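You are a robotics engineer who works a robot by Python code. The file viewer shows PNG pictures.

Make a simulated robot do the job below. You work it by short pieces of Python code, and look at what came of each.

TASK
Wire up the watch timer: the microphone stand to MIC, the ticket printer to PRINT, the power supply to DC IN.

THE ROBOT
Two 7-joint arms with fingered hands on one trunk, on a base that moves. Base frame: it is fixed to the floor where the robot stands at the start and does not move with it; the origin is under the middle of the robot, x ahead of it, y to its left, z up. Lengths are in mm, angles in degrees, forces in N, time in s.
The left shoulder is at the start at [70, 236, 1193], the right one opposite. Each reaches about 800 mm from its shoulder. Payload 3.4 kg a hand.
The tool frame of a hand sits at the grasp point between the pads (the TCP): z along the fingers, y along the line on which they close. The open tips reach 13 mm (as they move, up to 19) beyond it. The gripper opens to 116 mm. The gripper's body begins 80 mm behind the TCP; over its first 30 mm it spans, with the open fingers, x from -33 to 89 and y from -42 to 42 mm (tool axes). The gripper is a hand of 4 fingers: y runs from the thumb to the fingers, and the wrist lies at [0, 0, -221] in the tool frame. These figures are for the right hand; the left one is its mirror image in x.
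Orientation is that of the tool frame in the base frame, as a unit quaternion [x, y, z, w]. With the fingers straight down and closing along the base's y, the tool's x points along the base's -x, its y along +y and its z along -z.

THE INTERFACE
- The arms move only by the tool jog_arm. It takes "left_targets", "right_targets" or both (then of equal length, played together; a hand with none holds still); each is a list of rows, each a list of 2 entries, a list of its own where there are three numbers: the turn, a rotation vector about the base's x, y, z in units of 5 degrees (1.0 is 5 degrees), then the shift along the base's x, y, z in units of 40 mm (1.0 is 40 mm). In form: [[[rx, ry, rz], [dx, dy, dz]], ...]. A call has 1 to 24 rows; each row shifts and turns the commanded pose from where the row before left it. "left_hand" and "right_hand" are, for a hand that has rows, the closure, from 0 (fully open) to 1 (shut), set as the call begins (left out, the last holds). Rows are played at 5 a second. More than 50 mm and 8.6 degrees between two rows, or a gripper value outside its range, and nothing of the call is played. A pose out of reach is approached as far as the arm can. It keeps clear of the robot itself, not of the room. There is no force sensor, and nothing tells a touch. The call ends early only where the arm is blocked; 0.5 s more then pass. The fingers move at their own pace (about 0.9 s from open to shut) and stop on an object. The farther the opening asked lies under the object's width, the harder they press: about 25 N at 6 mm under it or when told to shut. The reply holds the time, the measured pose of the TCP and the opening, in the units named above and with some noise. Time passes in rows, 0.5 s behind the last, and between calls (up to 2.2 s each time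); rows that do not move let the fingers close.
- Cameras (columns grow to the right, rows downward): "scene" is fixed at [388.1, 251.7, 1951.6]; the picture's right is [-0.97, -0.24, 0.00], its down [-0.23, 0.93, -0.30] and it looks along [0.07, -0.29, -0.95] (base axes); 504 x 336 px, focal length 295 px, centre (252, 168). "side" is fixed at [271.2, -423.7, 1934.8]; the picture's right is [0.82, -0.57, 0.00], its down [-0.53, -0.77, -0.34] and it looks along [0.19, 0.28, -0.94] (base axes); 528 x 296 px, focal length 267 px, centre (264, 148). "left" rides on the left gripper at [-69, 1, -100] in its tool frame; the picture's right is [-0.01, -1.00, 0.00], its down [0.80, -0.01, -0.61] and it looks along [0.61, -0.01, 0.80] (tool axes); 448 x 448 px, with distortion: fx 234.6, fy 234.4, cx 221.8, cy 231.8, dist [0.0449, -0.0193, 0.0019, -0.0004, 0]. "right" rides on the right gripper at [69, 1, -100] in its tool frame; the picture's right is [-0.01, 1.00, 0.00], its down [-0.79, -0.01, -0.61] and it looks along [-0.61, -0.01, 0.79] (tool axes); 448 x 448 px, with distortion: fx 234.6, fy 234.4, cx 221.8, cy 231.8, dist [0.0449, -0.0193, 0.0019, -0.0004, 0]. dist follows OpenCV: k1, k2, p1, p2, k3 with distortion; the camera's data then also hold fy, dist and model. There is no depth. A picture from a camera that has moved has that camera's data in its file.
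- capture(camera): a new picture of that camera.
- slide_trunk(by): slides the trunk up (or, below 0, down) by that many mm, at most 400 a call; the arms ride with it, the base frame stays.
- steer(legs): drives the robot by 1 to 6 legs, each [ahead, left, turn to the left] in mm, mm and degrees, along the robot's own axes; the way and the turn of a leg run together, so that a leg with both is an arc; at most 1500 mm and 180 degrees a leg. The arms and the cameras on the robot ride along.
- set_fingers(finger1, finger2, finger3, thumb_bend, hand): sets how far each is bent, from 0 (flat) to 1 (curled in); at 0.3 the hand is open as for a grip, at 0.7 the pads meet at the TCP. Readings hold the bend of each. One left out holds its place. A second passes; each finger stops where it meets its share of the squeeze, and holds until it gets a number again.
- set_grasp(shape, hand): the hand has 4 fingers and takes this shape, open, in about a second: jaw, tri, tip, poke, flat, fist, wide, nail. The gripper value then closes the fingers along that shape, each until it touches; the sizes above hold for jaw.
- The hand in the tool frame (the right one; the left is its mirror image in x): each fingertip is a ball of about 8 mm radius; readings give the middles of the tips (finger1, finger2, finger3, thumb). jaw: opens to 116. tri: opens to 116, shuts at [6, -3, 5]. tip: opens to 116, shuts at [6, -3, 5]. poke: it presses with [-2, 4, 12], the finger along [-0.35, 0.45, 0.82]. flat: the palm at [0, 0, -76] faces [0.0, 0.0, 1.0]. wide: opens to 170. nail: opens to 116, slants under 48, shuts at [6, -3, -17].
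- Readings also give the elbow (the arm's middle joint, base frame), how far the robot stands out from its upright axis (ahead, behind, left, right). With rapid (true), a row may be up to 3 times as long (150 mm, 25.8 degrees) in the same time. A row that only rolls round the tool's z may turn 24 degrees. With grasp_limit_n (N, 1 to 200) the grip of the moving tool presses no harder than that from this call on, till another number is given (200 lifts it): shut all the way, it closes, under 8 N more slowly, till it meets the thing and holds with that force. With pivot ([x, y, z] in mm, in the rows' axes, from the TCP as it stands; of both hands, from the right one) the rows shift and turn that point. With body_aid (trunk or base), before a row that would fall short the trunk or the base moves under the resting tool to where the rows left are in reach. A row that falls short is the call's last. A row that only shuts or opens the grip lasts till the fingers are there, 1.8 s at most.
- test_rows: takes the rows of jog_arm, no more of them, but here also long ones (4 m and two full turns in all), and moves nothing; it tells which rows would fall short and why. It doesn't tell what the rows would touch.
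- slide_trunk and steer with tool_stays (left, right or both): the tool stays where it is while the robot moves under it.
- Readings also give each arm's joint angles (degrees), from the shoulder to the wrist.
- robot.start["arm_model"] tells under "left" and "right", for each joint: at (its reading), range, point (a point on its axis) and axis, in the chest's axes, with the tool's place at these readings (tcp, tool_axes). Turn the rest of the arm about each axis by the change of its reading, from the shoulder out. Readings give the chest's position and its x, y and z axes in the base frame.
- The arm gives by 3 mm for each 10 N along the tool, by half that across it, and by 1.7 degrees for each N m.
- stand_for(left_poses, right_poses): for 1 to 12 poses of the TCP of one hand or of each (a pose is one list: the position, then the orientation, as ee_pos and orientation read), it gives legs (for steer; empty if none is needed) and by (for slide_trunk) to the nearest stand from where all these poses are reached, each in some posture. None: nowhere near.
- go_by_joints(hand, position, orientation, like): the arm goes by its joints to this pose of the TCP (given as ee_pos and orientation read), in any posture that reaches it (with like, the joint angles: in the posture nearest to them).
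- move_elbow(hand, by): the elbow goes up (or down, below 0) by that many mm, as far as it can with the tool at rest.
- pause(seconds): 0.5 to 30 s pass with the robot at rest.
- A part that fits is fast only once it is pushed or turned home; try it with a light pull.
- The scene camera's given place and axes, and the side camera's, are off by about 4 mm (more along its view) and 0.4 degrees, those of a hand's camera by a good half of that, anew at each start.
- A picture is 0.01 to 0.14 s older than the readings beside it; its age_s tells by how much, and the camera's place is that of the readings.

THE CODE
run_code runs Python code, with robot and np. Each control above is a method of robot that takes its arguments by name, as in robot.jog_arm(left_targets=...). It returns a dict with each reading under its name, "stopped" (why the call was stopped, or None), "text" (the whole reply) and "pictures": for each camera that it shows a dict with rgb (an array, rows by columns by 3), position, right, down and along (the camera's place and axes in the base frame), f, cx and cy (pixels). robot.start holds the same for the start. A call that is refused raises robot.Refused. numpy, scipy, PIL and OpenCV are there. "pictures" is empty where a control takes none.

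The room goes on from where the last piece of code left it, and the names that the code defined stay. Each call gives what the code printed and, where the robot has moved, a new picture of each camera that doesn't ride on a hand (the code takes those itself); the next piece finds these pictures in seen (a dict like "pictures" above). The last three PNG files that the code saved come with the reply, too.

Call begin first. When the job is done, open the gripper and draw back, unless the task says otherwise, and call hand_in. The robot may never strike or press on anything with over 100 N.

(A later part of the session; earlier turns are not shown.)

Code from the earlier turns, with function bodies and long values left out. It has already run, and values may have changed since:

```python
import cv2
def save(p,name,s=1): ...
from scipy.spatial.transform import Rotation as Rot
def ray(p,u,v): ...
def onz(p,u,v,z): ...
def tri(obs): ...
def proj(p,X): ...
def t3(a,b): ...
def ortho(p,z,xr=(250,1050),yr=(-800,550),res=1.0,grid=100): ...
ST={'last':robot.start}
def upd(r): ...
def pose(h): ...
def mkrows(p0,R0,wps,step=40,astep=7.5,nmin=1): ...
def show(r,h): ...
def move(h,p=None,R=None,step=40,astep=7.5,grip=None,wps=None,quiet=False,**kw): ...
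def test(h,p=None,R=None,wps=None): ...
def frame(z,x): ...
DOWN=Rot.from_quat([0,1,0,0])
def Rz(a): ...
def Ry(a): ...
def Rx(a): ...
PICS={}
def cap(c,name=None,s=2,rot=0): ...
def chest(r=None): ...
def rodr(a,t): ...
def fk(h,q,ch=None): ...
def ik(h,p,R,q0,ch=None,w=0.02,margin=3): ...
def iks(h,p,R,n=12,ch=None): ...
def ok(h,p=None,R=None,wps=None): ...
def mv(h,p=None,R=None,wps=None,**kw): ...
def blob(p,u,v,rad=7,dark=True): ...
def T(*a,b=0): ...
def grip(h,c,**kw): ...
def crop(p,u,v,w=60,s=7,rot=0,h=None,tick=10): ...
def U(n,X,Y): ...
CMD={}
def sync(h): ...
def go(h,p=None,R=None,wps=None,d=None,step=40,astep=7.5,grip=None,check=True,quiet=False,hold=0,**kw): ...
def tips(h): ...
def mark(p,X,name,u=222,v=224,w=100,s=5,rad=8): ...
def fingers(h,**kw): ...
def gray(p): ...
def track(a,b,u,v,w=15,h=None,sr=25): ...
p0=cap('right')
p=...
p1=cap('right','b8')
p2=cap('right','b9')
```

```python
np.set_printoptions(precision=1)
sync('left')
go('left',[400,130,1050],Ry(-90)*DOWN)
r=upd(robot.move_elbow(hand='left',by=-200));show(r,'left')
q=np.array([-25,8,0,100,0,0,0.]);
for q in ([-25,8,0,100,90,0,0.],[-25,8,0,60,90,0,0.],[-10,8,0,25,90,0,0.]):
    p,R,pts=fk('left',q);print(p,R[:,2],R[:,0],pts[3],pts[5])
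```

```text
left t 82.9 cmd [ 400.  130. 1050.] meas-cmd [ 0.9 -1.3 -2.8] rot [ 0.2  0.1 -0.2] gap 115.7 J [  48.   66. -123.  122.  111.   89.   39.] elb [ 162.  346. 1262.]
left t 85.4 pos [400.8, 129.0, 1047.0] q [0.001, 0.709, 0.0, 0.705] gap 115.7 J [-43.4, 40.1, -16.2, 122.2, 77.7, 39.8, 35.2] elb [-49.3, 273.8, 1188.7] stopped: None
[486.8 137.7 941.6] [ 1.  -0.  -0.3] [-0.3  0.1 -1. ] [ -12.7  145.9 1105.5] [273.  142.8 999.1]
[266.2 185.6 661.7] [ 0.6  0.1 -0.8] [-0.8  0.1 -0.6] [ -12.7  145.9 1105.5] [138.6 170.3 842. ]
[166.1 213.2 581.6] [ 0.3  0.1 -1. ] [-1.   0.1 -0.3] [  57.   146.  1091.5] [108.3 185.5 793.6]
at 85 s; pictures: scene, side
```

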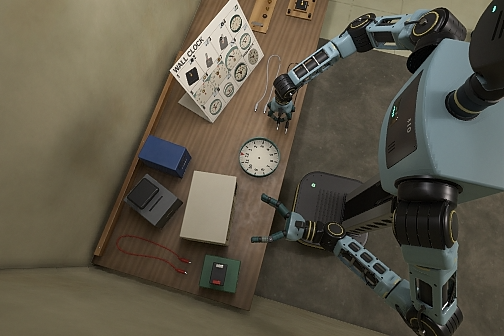

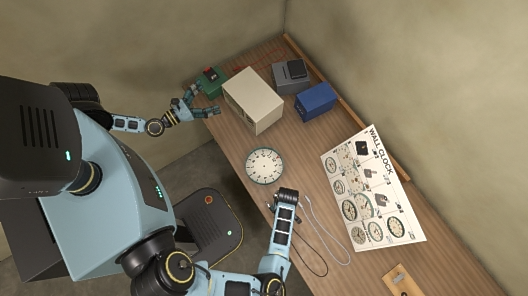

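```python
def J(h): return np.array(ST['last'][h+'_joint angles'],float)
def jpath(h,qs,n=6,pr=True):
    q0=J(h);out=[]
    for q1 in qs:
        q1=np.array(q1,float)
        for s in np.linspace(0,1,n+1)[1:]:
            q=q0+(q1-q0)*s;p,R,pts=fk(h,q);out.append((p,Rot.from_matrix(R)))
            if pr:print(p,'z',R[:,2],'elb',pts[3],'wr',pts[5])
        q0=q1
    return out
W=jpath('left',[[-55,25,-16,100,78,-50,10],[-25,10,-10,45,85,-15,0]],5)
sync('left')
print(robot.test_rows(left_targets=mkrows(*CMD['left'],W,1e4,170))['text'])
```

```text
[365.1  90.3 964.3] z [ 0.9 -0.2 -0.3] elb [ -64.8  266.4 1187.4] wr [ 156.9  134.  1025.4]
[303.7  50.  890.4] z [ 0.8 -0.4 -0.5] elb [ -77.8  254.5 1187.9] wr [ 133.1  135.2 1002.7]
[219.6  12.2 837.4] z [ 0.5 -0.6 -0.7] elb [ -90.4  242.1 1189.5] wr [105.9 135.1 982.3]
[121.7 -21.  812.5] z [ 0.2 -0.7 -0.7] elb [-102.6  229.3 1192.3] wr [ 75.6 133.3 964.4]
[ 20.8 -47.3 818.5] z [-0.1 -0.8 -0.6] elb [-114.3  216.3 1196.2] wr [ 42.6 129.9 949.5]
[ 51.4 -15.8 760.4] z [ 0.  -0.7 -0.7] elb [ -99.6  203.5 1173.9] wr [ 47.1 144.3 913.2]
[ 77.2  17.7 709.6] z [ 0.1 -0.6 -0.8] elb [ -81.8  190.5 1153.2] wr [ 51.2 155.3 881.2]
[ 96.5  50.4 666.4] z [ 0.2 -0.5 -0.8] elb [ -61.1  177.3 1134.9] wr [ 54.7 161.6 853.3]
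[108.5  79.8 630.7] z [ 0.2 -0.4 -0.9] elb [ -38.   163.9 1119.1] wr [ 57.7 162.6 829.6]
[113.1 103.6 602.3] z [ 0.2 -0.2 -0.9] elb [ -12.8  150.4 1106.3] wr [ 60.4 157.6 810.4]
every row is in reach
left fingertips at the last pose, as now bent (base frame): [[157.0, 157.0, 596.0], [123.0, 169.0, 584.0], [72.0, 48.0, 602.0], [106.0, 36.0, 614.0]]
at 85 s; pictures: scene, side
```

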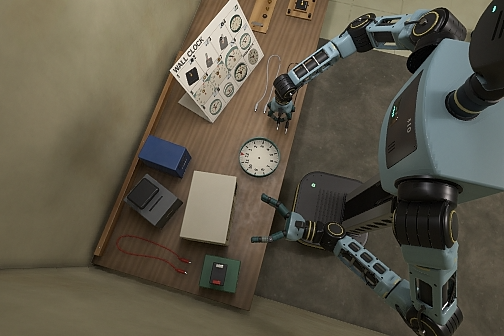

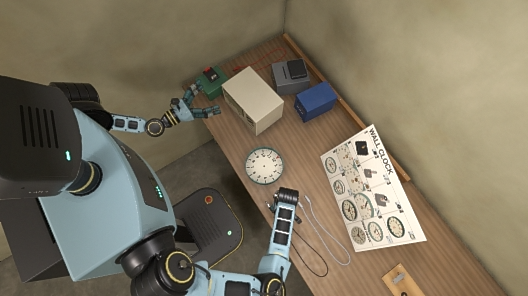

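```python
go('left',[240,110,900],Ry(-45)*DOWN)
go('left',[130,100,600],Ry(-15)*DOWN)
print(ST['last']['stands out'])
```

```text
left t 87.9 cmd [240. 110. 900.] meas-cmd [1.5 0.6 1.1] rot [ 0.1 -0.   0.1] gap 115.7 J [-61.  41. -18. 128. 127.  37.  -8.] elb [ -96.  282. 1238.]
left t 90.2 cmd [130. 100. 600.] meas-cmd [-2.1  1.1  2.8] rot [-0.2 -0.1  0.1] gap 115.7 J [-21.  16. -38.  50. 138.  16. -10.] elb [  -0.  167. 1106.]
[479.0, 263.0, 369.0, 463.0]
at 90 s; pictures: scene, side
```

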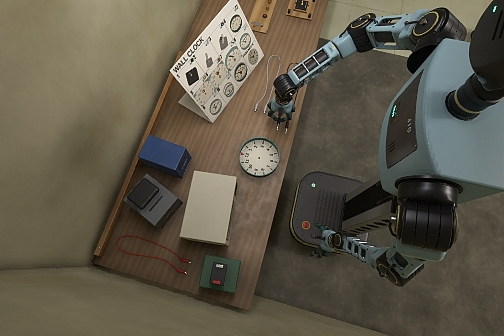

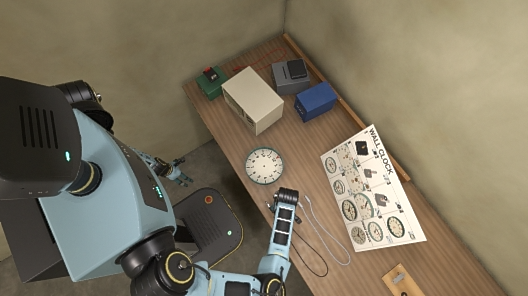

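```python
go('right',[420,-340,885],Rz(88)*DOWN,step=20)
r=upd(robot.slide_trunk(by=-110,tool_stays='right'));show(r,'right');show(r,'left')
r=upd(robot.steer(legs=[[0,140,0]]));print(r['robot x, y, heading'],r['stands out']);show(r,'right')
sync('right');sync('left')
for tp in ([430,102,824],[470,105,824]):
    q,e=ik('right',np.array(tp,float),Rz(5)*DOWN,J('right'));print(q,e,fk('right',q)[2][3])
print(robot.test_rows(right_targets=mkrows(*CMD['right'],[([425,0,885],Rz(70)*DOWN),([410,100,850],Rz(5)*DOWN),([470,105,824],Rz(5)*DOWN)],1e4,170))['text'])
cap('right','c1',rot=2)
```

```text
right t 92.5 cmd [ 420. -340.  885.] meas-cmd [-0.2  0.5  0.8] rot [ 0.1 -0.2  0.4] gap 44.8 J [  32.   44.  -63.   97. -130.   78.   49.] elb [ 205. -540. 1190.]
right t 94.9 pos [420.1, -338.4, 885.7] q [-0.697, 0.717, -0.001, 0.002] gap 44.8 J [39.4, 50.9, -57.6, 111.9, -121.1, 91.3, 53.3] elb [209.1, -561.3, 1116.9] stopped: None
left t 94.9 pos [127.2, 100.6, 492.7] q [0.0, 0.991, -0.002, 0.13] gap 115.7 J [-21.9, 15.6, -35.4, 50.3, 139.1, 15.1, -13.0] elb [-1.7, 164.0, 998.0] stopped: None
[3.4, 9.0, 0.0] [476.0, 263.0, 362.0, 510.0]
right t 96.4 pos [419.5, -201.6, 886.4] q [-0.696, 0.718, 0.001, 0.002] gap 44.8 J [39.3, 50.8, -57.6, 111.9, -121.2, 91.3, 53.4] elb [208.9, -424.6, 1116.7] stopped: None
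[  41.1  -11.9  -61.7   59.7 -149.6   91.   143.1] 0.018168943196861687 [ 257.3 -148.4 1065.2]
[  49.5  -17.4  -62.5   42.5 -144.    84.2  137.8] 0.031007416959501207 [ 275.8 -123.6 1099.4]
every row is in reach
right fingertips at the last pose, as now bent (base frame): [[448.0, 134.0, 819.0], [488.0, 120.0, 821.0], [490.0, 97.0, 821.0], [453.0, 74.0, 819.0]]
at 97 s; pictures: scene, side, c1.png
```

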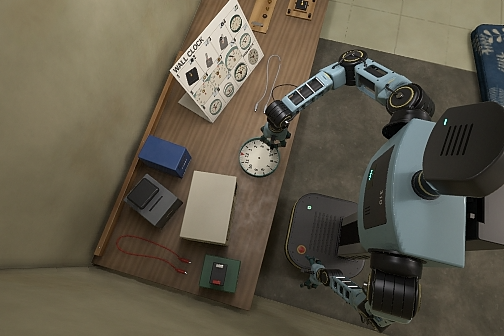

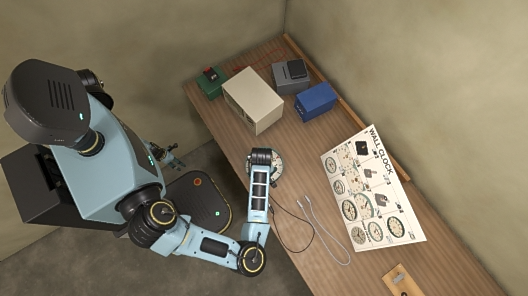

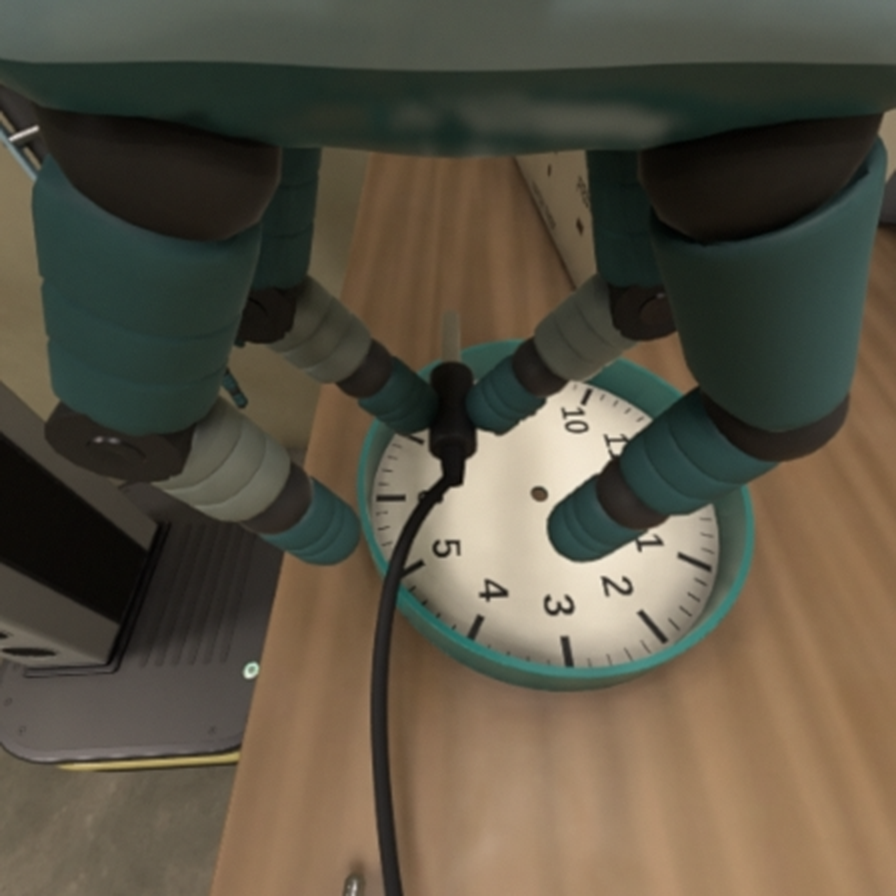

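```python
go('right',[430,-30,885],Rz(70)*DOWN,step=25)
cap('side','s1',s=2)
go('right',[420,95,865],Rz(5)*DOWN,step=25,astep=6,hold=2)
cap('right','c2',rot=2)
```

```text
right t 99.2 cmd [430. -30. 885.] meas-cmd [-1.8  3.4 -1.1] rot [-0.2  0.1  0.2] gap 44.8 J [  45.   18.  -65.   96. -132.  100.   84.] elb [ 275. -290. 1074.]
right t 102.9 cmd [420.  95. 865.] meas-cmd [-0.3  1.  -1.1] rot [-0.4  0.2  0.3] gap 44.8 J [  45.   -6.  -66.   72. -142.   98.  150.] elb [ 275. -170. 1070.]
at 103 s; pictures: scene, side, s1.png, c2.png
```

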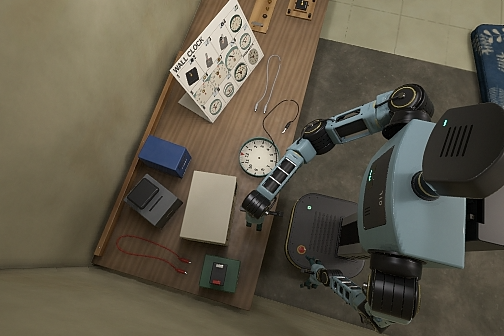

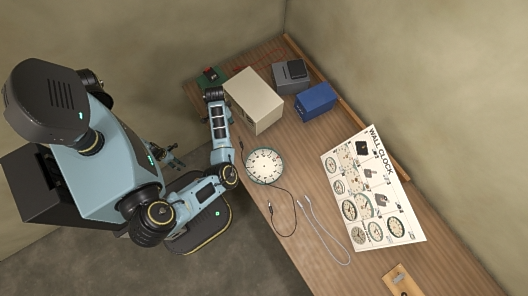

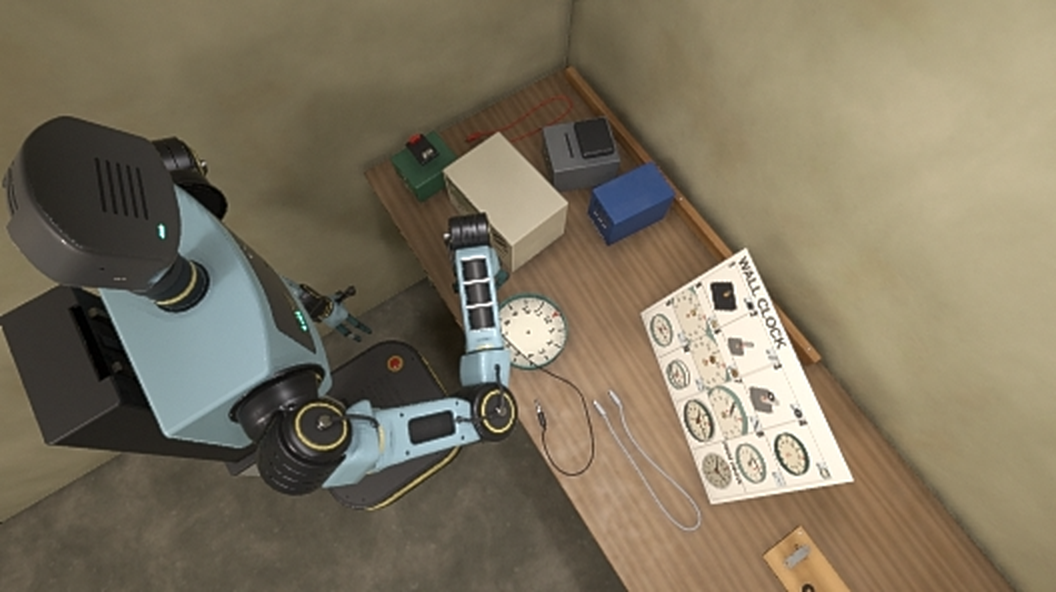

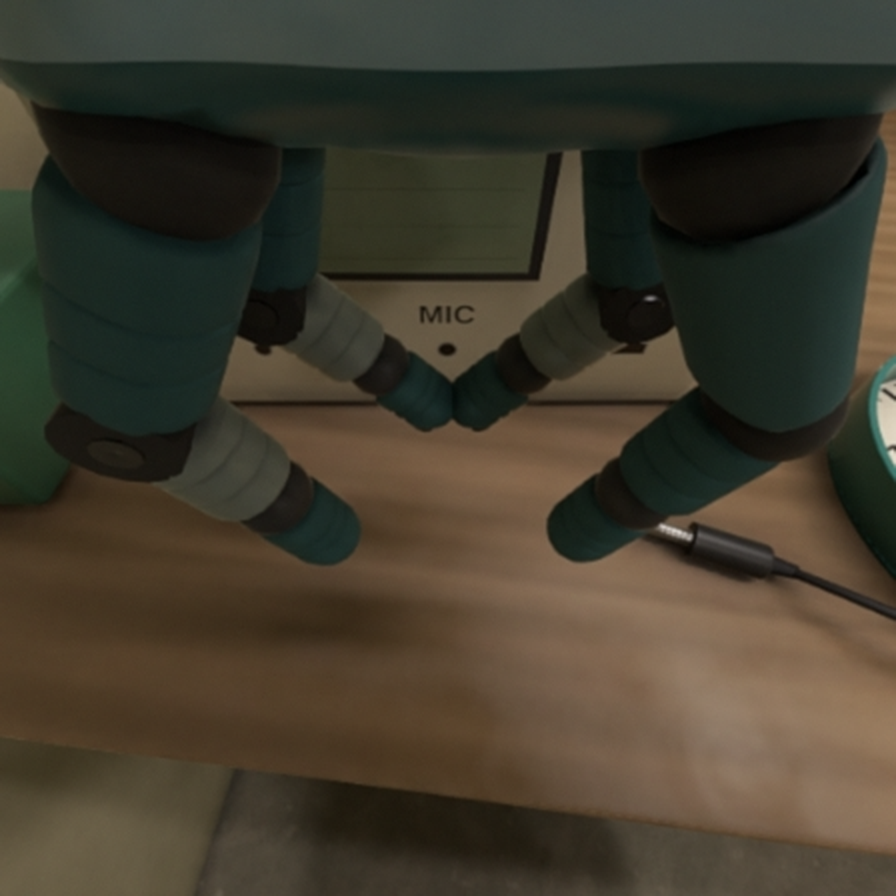

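```python
r=upd(robot.set_grasp(shape='nail',hand='right'))
p=cap('right','c3')
save(ortho(p,788.5,(360,520),(-100,100),0.2,10),'o1.png')
grip('right',0.8);r=upd(robot.pause(seconds=0.7));print(r['right_fingertips'])
p=cap('right','c4');save(crop(p,222,240,110,4),'c.png')
```

```text
right grip 0.8 gap 22.6 [0.67, 0.67, 0.67, 0.48] [[18.8, 19.4, -17.5], [-19.1, 19.1, -17.9], [-19.4, -19.7, -16.8], [18.9, -19.7, -17.1]]
[[18.8, 19.4, -17.5], [-18.6, 18.6, -17.0], [-19.0, -19.9, -16.5], [18.9, -19.7, -17.1]]
at 107 s; pictures: scene, side, o1.png, c4.png, c.png
```

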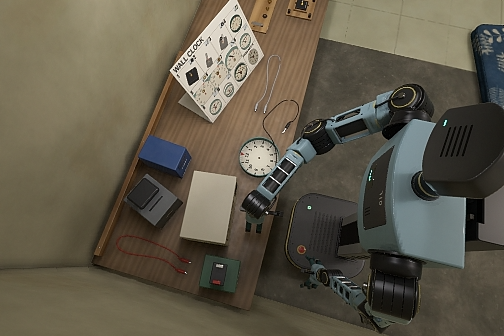

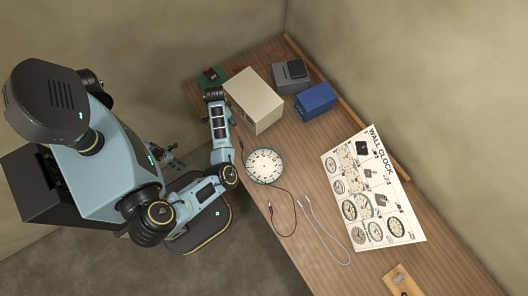

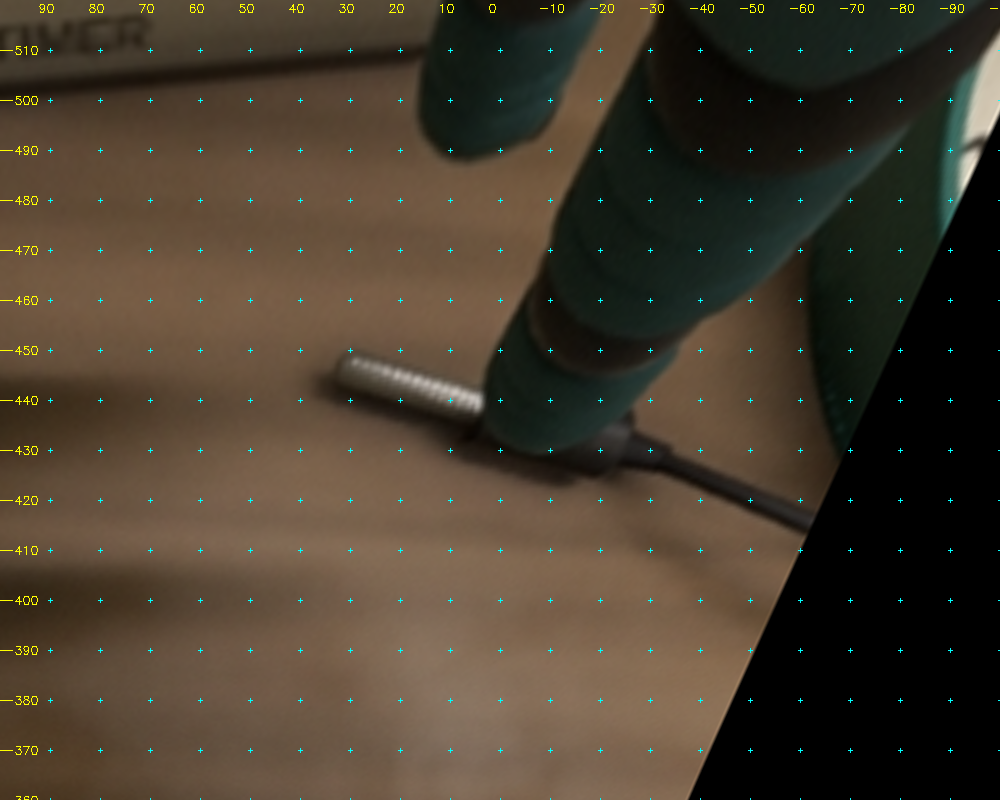

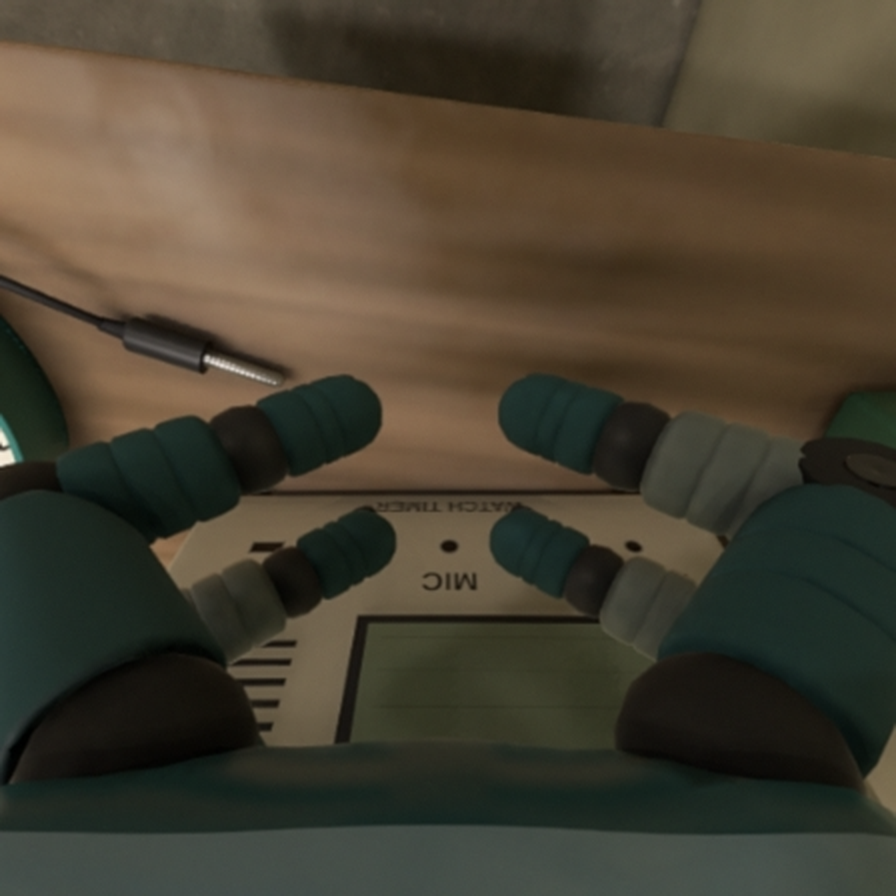

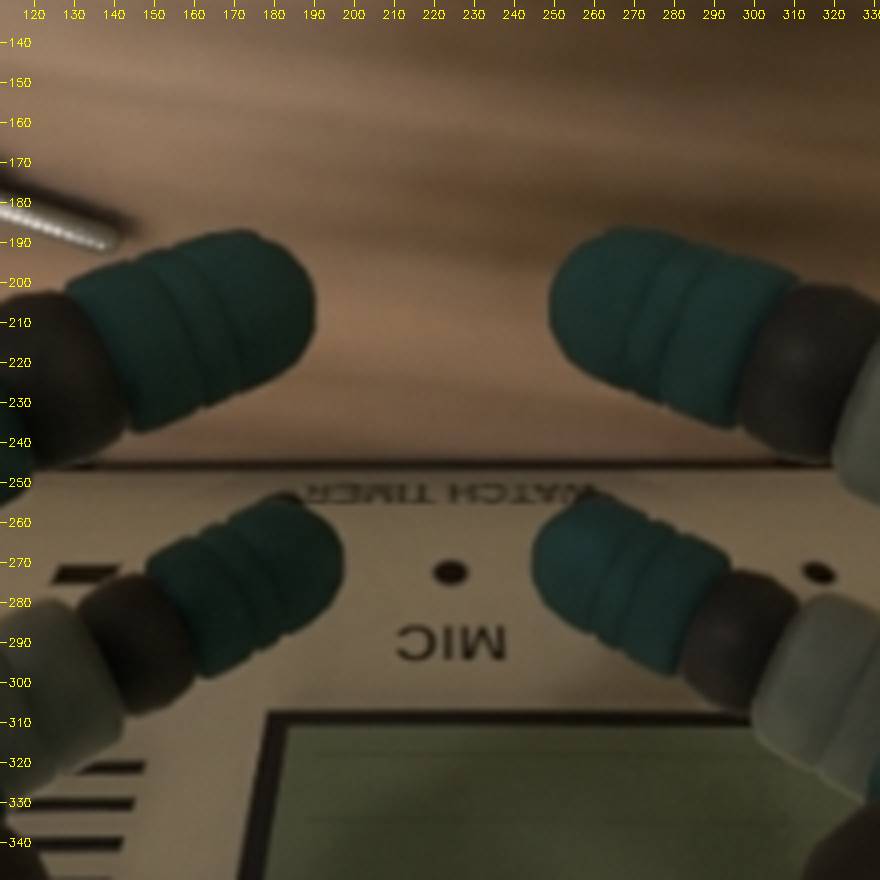

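```python
r=upd(robot.set_grasp(shape='jaw',hand='right'));grip('right',0.78)
go('right',[425,10,880],Rz(75)*DOWN,step=25,astep=6)
go('right',[438,8,830],step=20,hold=2)
p=cap('right','c5',rot=2)
save(ortho(p,788.5,(390,490),(-70,70),0.2,10),'o1.png')
```

```text
right grip 0.78 gap 25.3 [0.62, 0.62, 0.62, 0.61] [[17.6, 19.1, 5.0], [-18.4, 19.5, 4.3], [-19.4, -20.1, 5.5], [19.2, -20.8, 3.7]]
right t 112.8 cmd [425.  10. 880.] meas-cmd [-0.4  1.4 -0.2] rot [-0.1  0.1  0.1] gap 25.5 J [  52.   14.  -74.   91. -127.   95.   84.] elb [ 296. -266. 1091.]
right t 113.9 cmd [438.   8. 830.] meas-cmd [-0.9 -0.1 -1.4] rot [-0.1  0.2  0.1] gap 25.4 J [  50.   12.  -76.   82. -129.   88.   80.] elb [ 290. -257. 1082.]
at 114 s; pictures: scene, side, c5.png, o1.png
```

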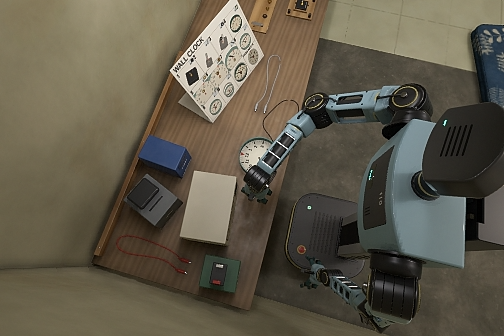

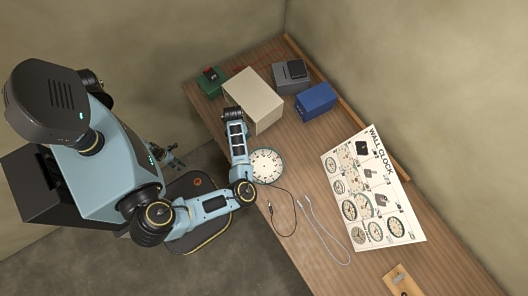

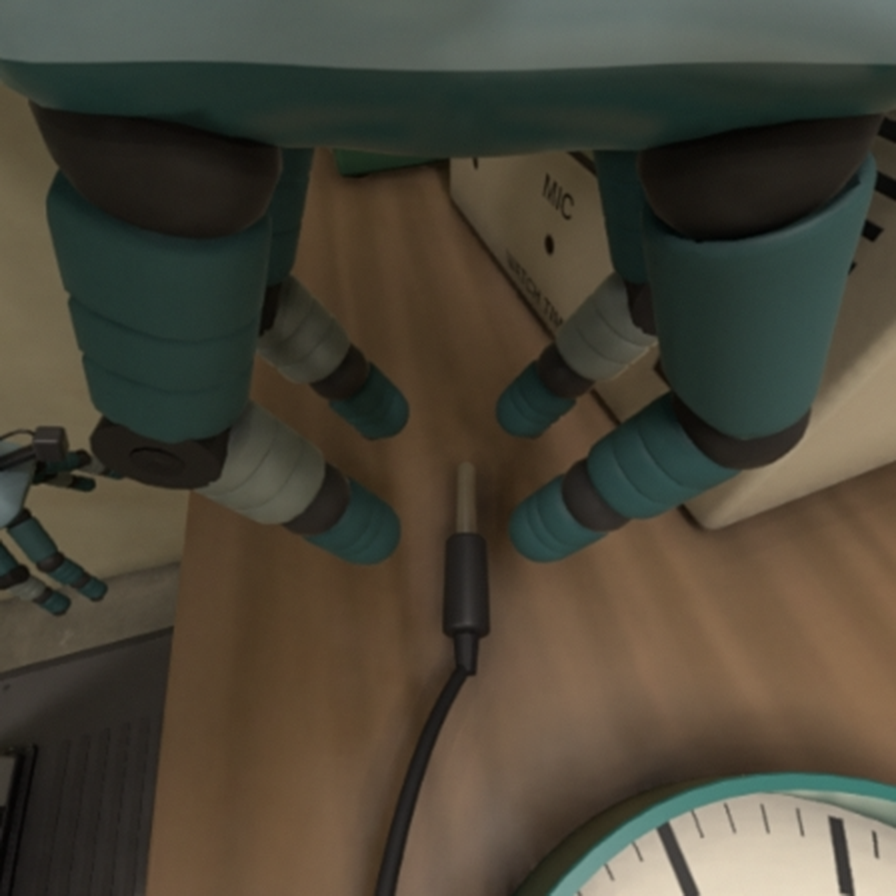

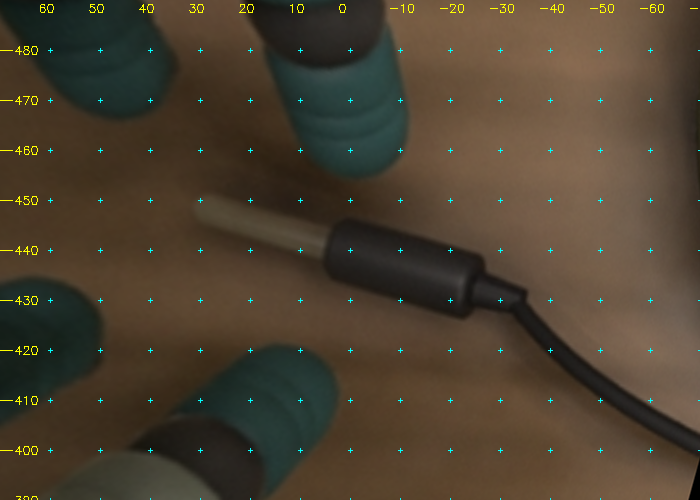

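```python
go('right',[439.5,5.5,805],step=15)
go('right',[439.5,5.5,796],step=5,hold=1)
p0=cap('right','c6',rot=2)
grip('right',1.0,grasp_limit_n=7);r=upd(robot.pause(seconds=0.5));print(r['right_finger_gap'],r['right_fingertips'])
p1=cap('right')
go('right',d=[-3,5,16],step=8,hold=2);print(ST['last']['right_fingertips'])
p2=cap('right')
save(np.hstack([crop(p1,222,200,75,5),crop(p2,222,200,75,5)]),'c.png')
```

```text
right t 114.9 cmd [439.5   5.5 805. ] meas-cmd [-1.3  0.5 -0.6] rot [-0.2  0.1  0.1] gap 25.4 J [  49.   11.  -77.   78. -130.   84.   79.] elb [ 286. -252. 1076.]
right t 115.7 cmd [439.5   5.5 796. ] meas-cmd [-0.5  1.6 -0.5] rot [-0.1  0.2  0. ] gap 25.4 J [  48.   11.  -78.   76. -131.   83.   78.] elb [ 284. -253. 1074.]
right grip 1.0 gap 6.2 [0.68, 0.72, 0.72, 0.67] [[18.9, 10.9, 4.9], [-18.9, 3.8, 3.7], [-19.2, -5.4, 3.0], [18.4, -11.6, 3.6]]
5.3 [[18.8, 11.8, 4.7], [-18.9, 3.8, 3.7], [-19.2, -5.4, 3.0], [19.1, -11.9, 4.8]]
right t 118.8 cmd [436.5  10.5 812. ] meas-cmd [ 0.3  2.6 -0.5] rot [-0.2  0.   0. ] gap 5.4 J [  49.   11.  -77.   78. -130.   85.   80.] elb [ 290. -249. 1078.]
[[18.8, 11.8, 4.7], [-18.9, 3.8, 3.7], [-19.2, -5.4, 3.0], [18.7, -11.6, 4.5]]
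at 119 s; pictures: scene, side, c6.png, c.png
```

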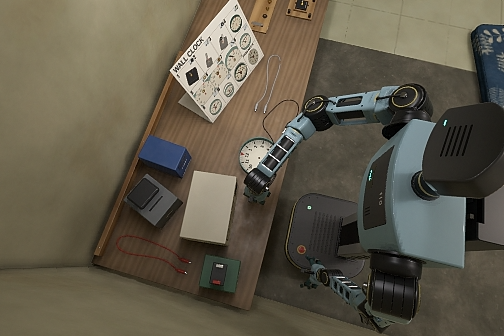

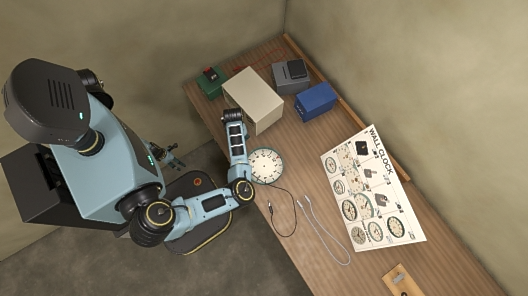

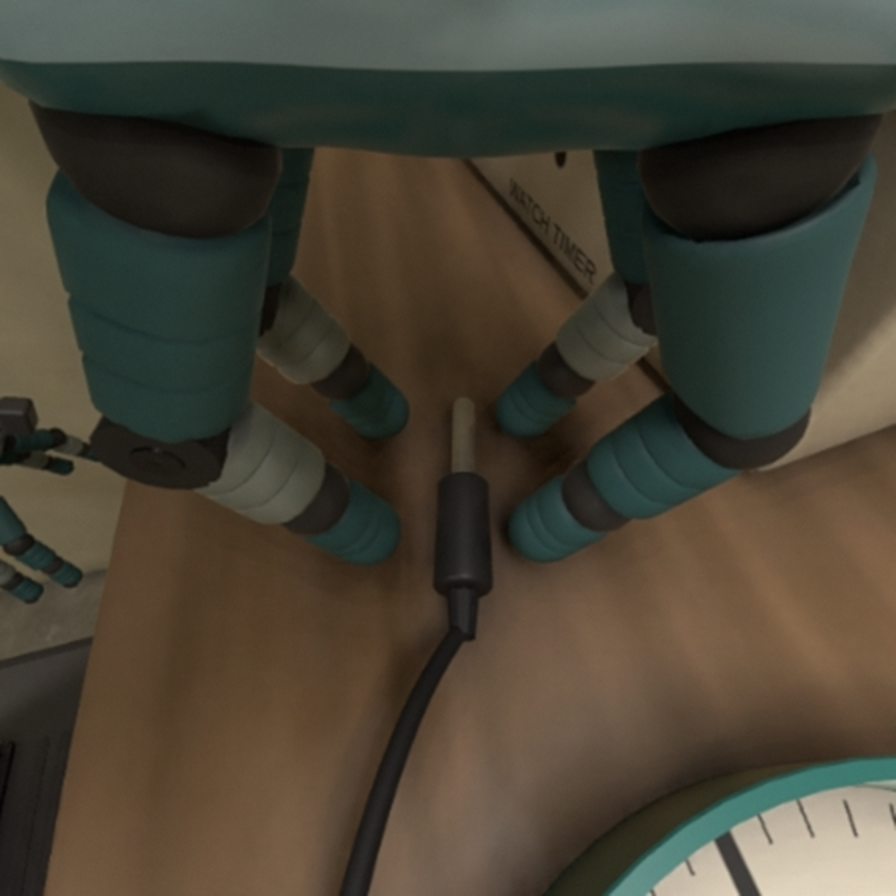

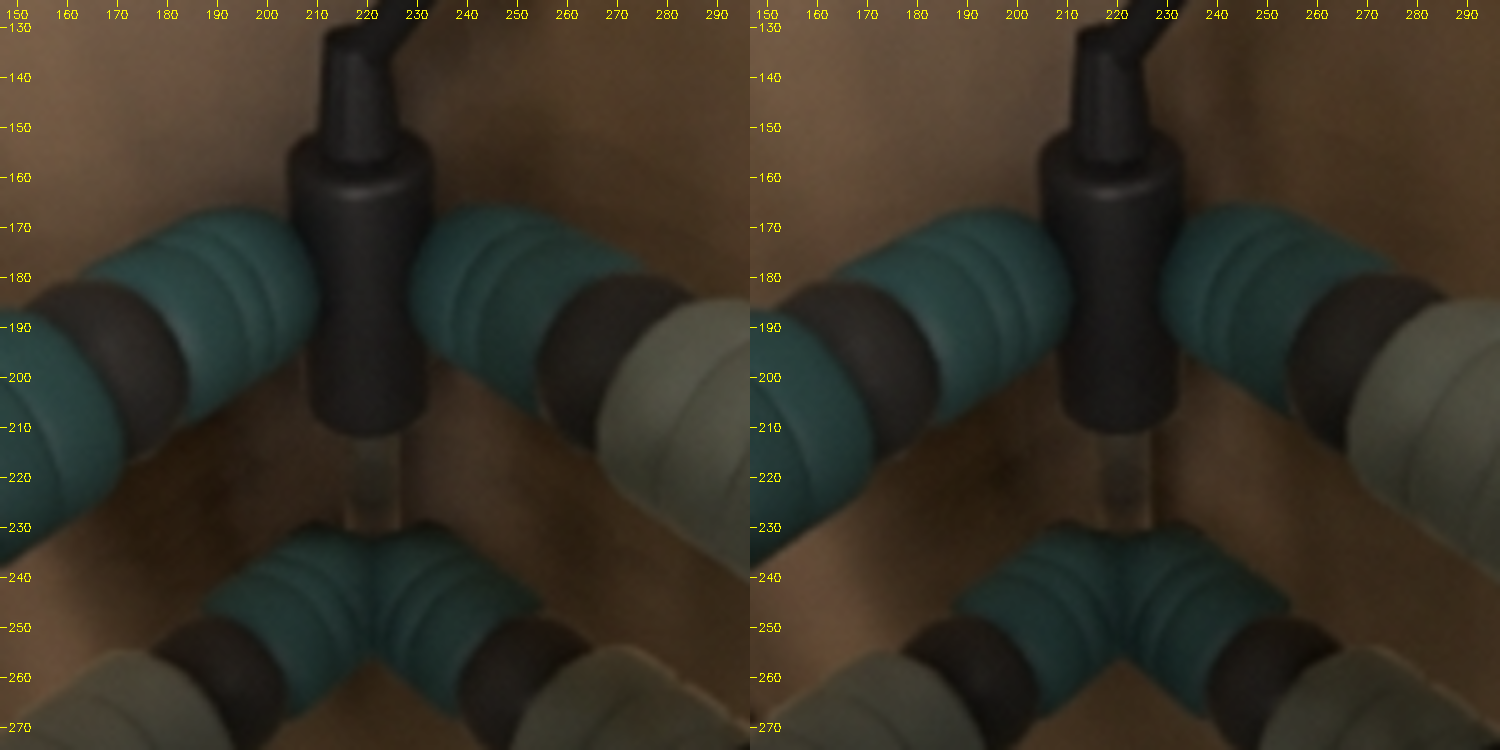

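```python
go('right',[418,85,815],Rz(60)*DOWN,step=12,astep=3,hold=2)
p3=cap('right');print(track(p2,p3,219,170,16,40),ST['last']['right_fingertips'])
go('right',[418,85,797],step=6,hold=1)
grip('right',0.76)
go('right',[409,69,830],step=12,hold=2)
p=cap('right','c7',rot=2)
save(ortho(p,788.5,(370,470),(0,140),0.2,10),'o1.png')
```

```text
right t 120.7 cmd [418.  85. 815.] meas-cmd [ 0.7  1.1 -0.2] rot [-0.3  0.1  0.4] gap 5.4 J [  48.   -3.  -77.   68. -134.   86.   97.] elb [ 284. -186. 1076.]
(array([-0.2, -0.1]), np.float32(0.9701149)) [[18.8, 11.8, 4.7], [-18.9, 3.8, 3.7], [-19.2, -5.4, 3.0], [18.7, -11.6, 4.5]]
right t 121.7 cmd [418.  85. 797.] meas-cmd [-0.6  1.4  0.7] rot [-0.3  0.1  0.4] gap 5.4 J [  47.   -4.  -78.   64. -134.   84.   96.] elb [ 282. -180. 1075.]
right grip 0.76 gap 28.4 [0.6, 0.61, 0.61, 0.6] [[19.1, 21.9, 4.0], [-19.6, 22.1, 4.2], [-18.8, -21.2, 3.8], [18.8, -21.5, 4.4]]
right t 124.4 cmd [409.  69. 830.] meas-cmd [-1.1  0.9  0.6] rot [-0.3 -0.2  0.2] gap 28.7 J [  47.    2.  -76.   77. -135.   90.  100.] elb [ 282. -211. 1071.]
at 124 s; pictures: scene, side, c7.png, o1.png
```

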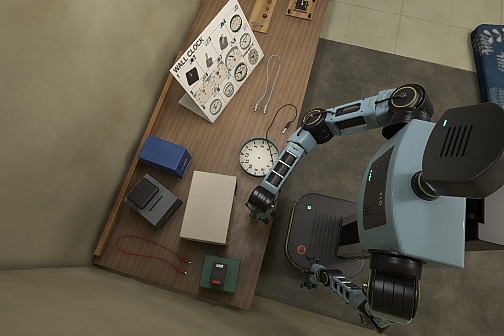

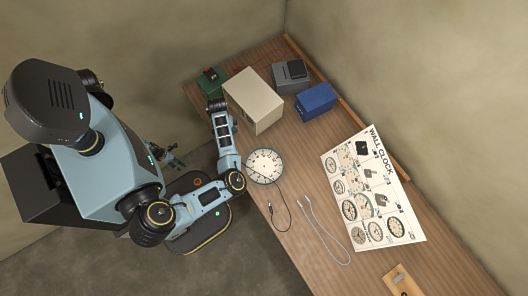

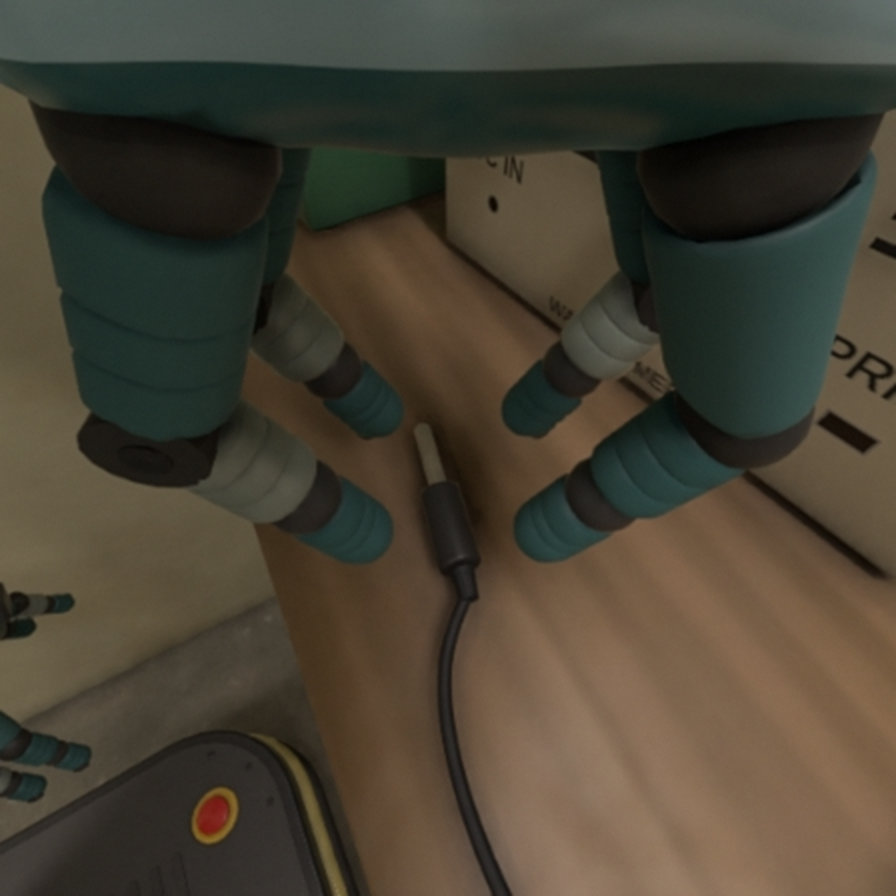

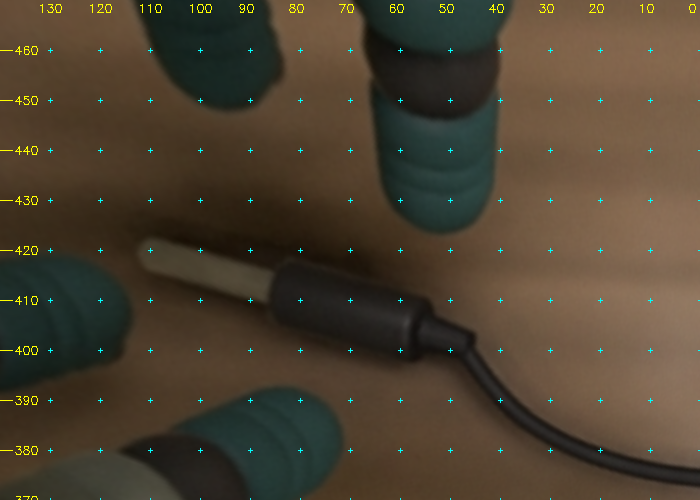

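```python
r=upd(robot.set_grasp(shape='nail',hand='right'));grip('right',0.7,grasp_limit_n=200)
go('right',[401.7,47.6,800],Rz(74.5)*DOWN,step=15,astep=4)
go('right',[401.7,47.6,780],step=8,hold=2)
p0=cap('right','c8',rot=2)
def touchdown(h,u,v,w=16,hh=25,n=8,dz=1.5):
    p0=cap(h);last=np.zeros(2);out=[]
    for i in range(n):
        go(h,d=[0,0,-dz],hold=2,quiet=True,check=False)
        p=cap(h);t,m=track(p0,p,u,v,w,hh)
        print(CMD[h][0][2].round(1),ST['last'][h+'_ee_pos'][2],np.round(t,2).tolist(),round(float(m),2));out.append(t[1]-last[1]);last=t
        if i>=1 and abs(out[-1])<0.35*dz and abs(out[-2])<0.35*dz:break
    return p
save(crop(p0,222,250,90,5),'c.png')
```

```text
right grip 0.7 gap 34.0 [0.62, 0.62, 0.62, 0.48] [[19.4, 24.5, -17.2], [-19.7, 25.4, -16.9], [-18.8, -24.5, -17.7], [18.7, -25.0, -16.3]]
right t 128.9 cmd [401.7  47.6 800. ] meas-cmd [-0.4  0.8 -0.8] rot [-0.3  0.  -0.2] gap 34.0 J [  46.    6.  -80.   78. -134.   86.   86.] elb [ 280. -227. 1065.]
right t 130.1 cmd [401.7  47.6 780. ] meas-cmd [ 0.6  1.2 -0.3] rot [-0.3  0.  -0.2] gap 34.0 J [  45.    5.  -81.   74. -134.   83.   85.] elb [ 273. -222. 1060.]
at 130 s; pictures: scene, side, c8.png, c.png
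```

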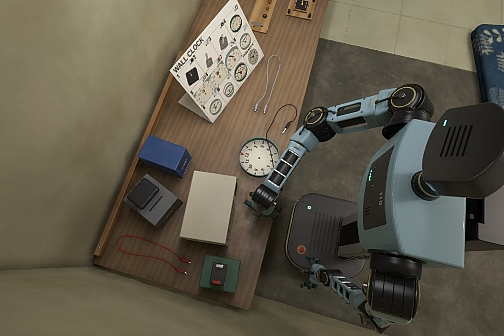

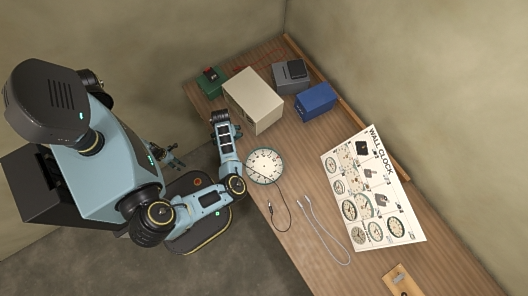

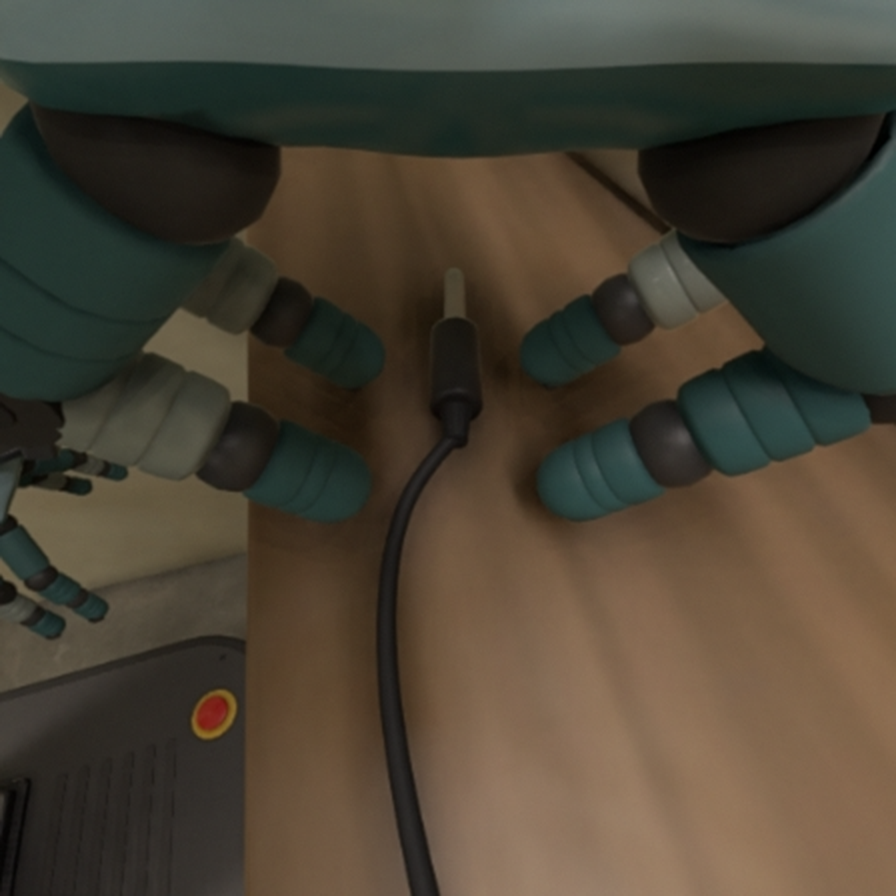

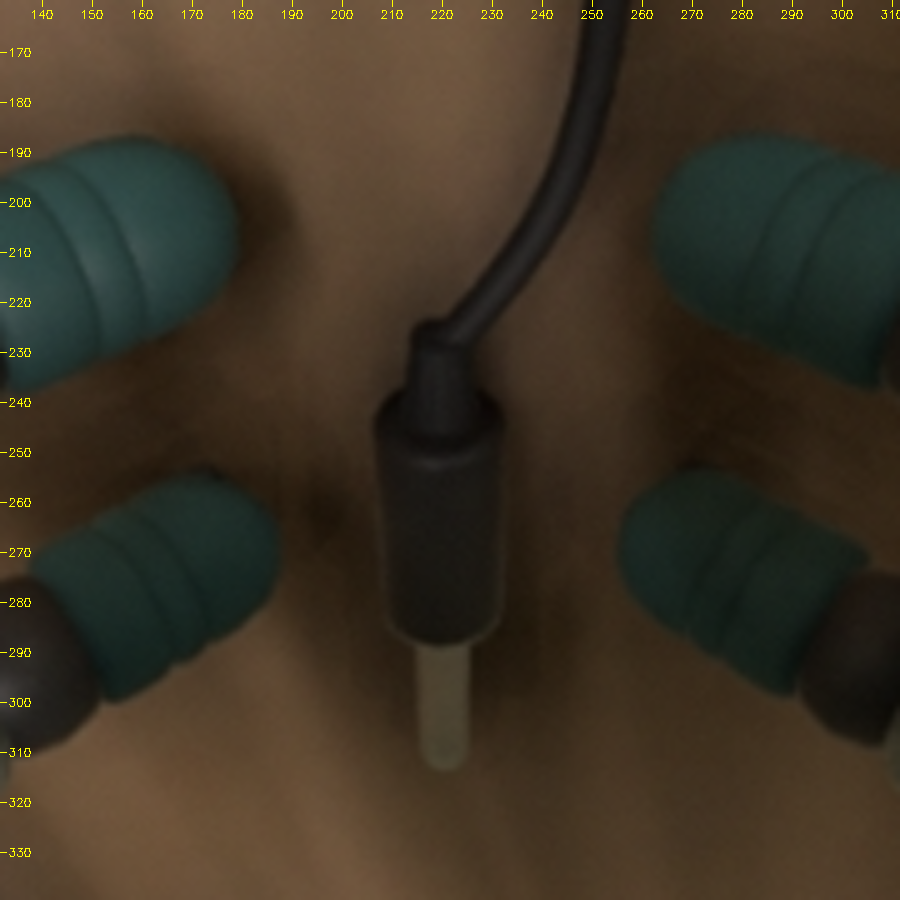

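```python
p=touchdown('right',220,275,18,42,n=7)
save(crop(p,222,250,90,5),'c.png');print(ST['last']['right_fingertips'])
```

```text
778.5 776.8 [-0.02, 2.84] 0.99
777.0 776.5 [0.88, 3.8] 0.99
775.5 773.4 [1.6, 7.65] 0.98
774.0 773.6 [1.11, 8.34] 0.98
772.5 772.1 [1.34, 11.08] 0.97
771.0 771.8 [0.69, 11.28] 0.97
769.5 771.7 [0.09, 11.15] 0.97
[[19.4, 24.5, -17.2], [-19.0, 25.5, -17.1], [-18.8, -24.5, -17.7], [18.7, -25.0, -16.3]]
at 136 s; pictures: scene, side, c.png
```

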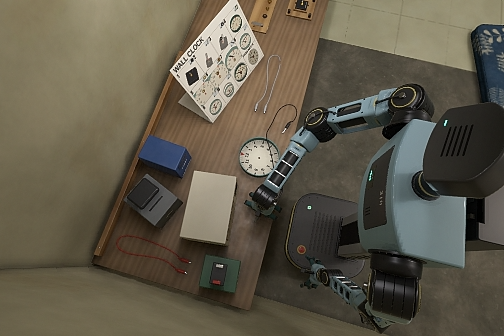

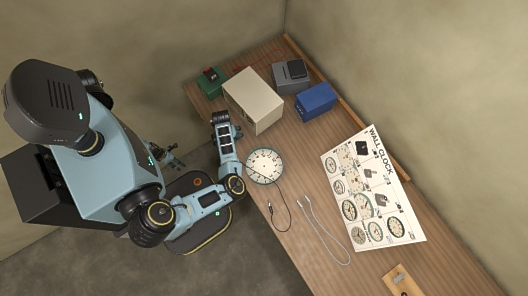

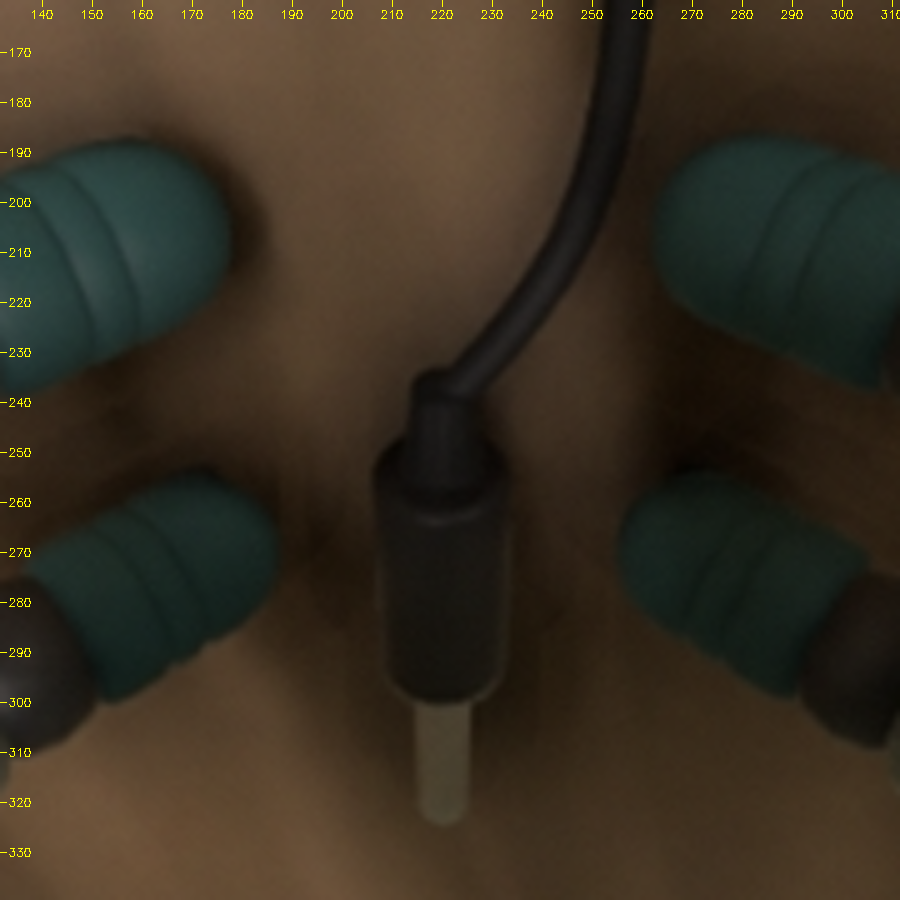

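```python
go('right',d=[0,0,2],hold=1,check=False)
p0=cap('right')
grip('right',1.0,grasp_limit_n=10);r=upd(robot.pause(seconds=0.5));print(r['right_finger_gap'],r['right_fingertips'])
p1=cap('right')
go('right',d=[0,0,24],step=8,hold=2);print(ST['last']['right_fingertips'])
p2=cap('right','c9')
save(np.hstack([crop(p1,222,250,75,5,h=90),crop(p2,222,250,75,5,h=90)]),'c.png')
```

```text
right t 136.0 cmd [401.7  47.6 771.5] meas-cmd [-0.8  0.7  0.5] rot [0.  0.  0.1] gap 34.4 J [  45.    5.  -81.   73. -135.   81.   84.] elb [ 270. -221. 1063.]
right grip 1.0 gap 14.3 [0.7, 0.7, 0.7, 0.48] [[18.9, 17.1, -18.1], [-19.0, 16.0, -17.2], [-18.9, -15.7, -17.5], [19.0, -12.6, -17.0]]
0.0 [[19.4, 9.3, -15.6], [-18.3, 14.5, -17.8], [-19.0, -13.7, -18.3], [18.9, -5.2, -15.9]]
right t 139.5 cmd [401.7  47.6 795.5] meas-cmd [-0.1  1.3 -0.5] rot [-0.3 -0.   0.2] gap 0.0 J [  46.    6.  -80.   77. -134.   85.   85.] elb [ 277. -226. 1066.]
[[19.0, 8.9, -16.6], [-19.6, 12.3, -17.3], [-18.7, -12.8, -18.0], [18.6, -4.1, -17.1]]
at 140 s; pictures: scene, side, c9.png, c.png
```

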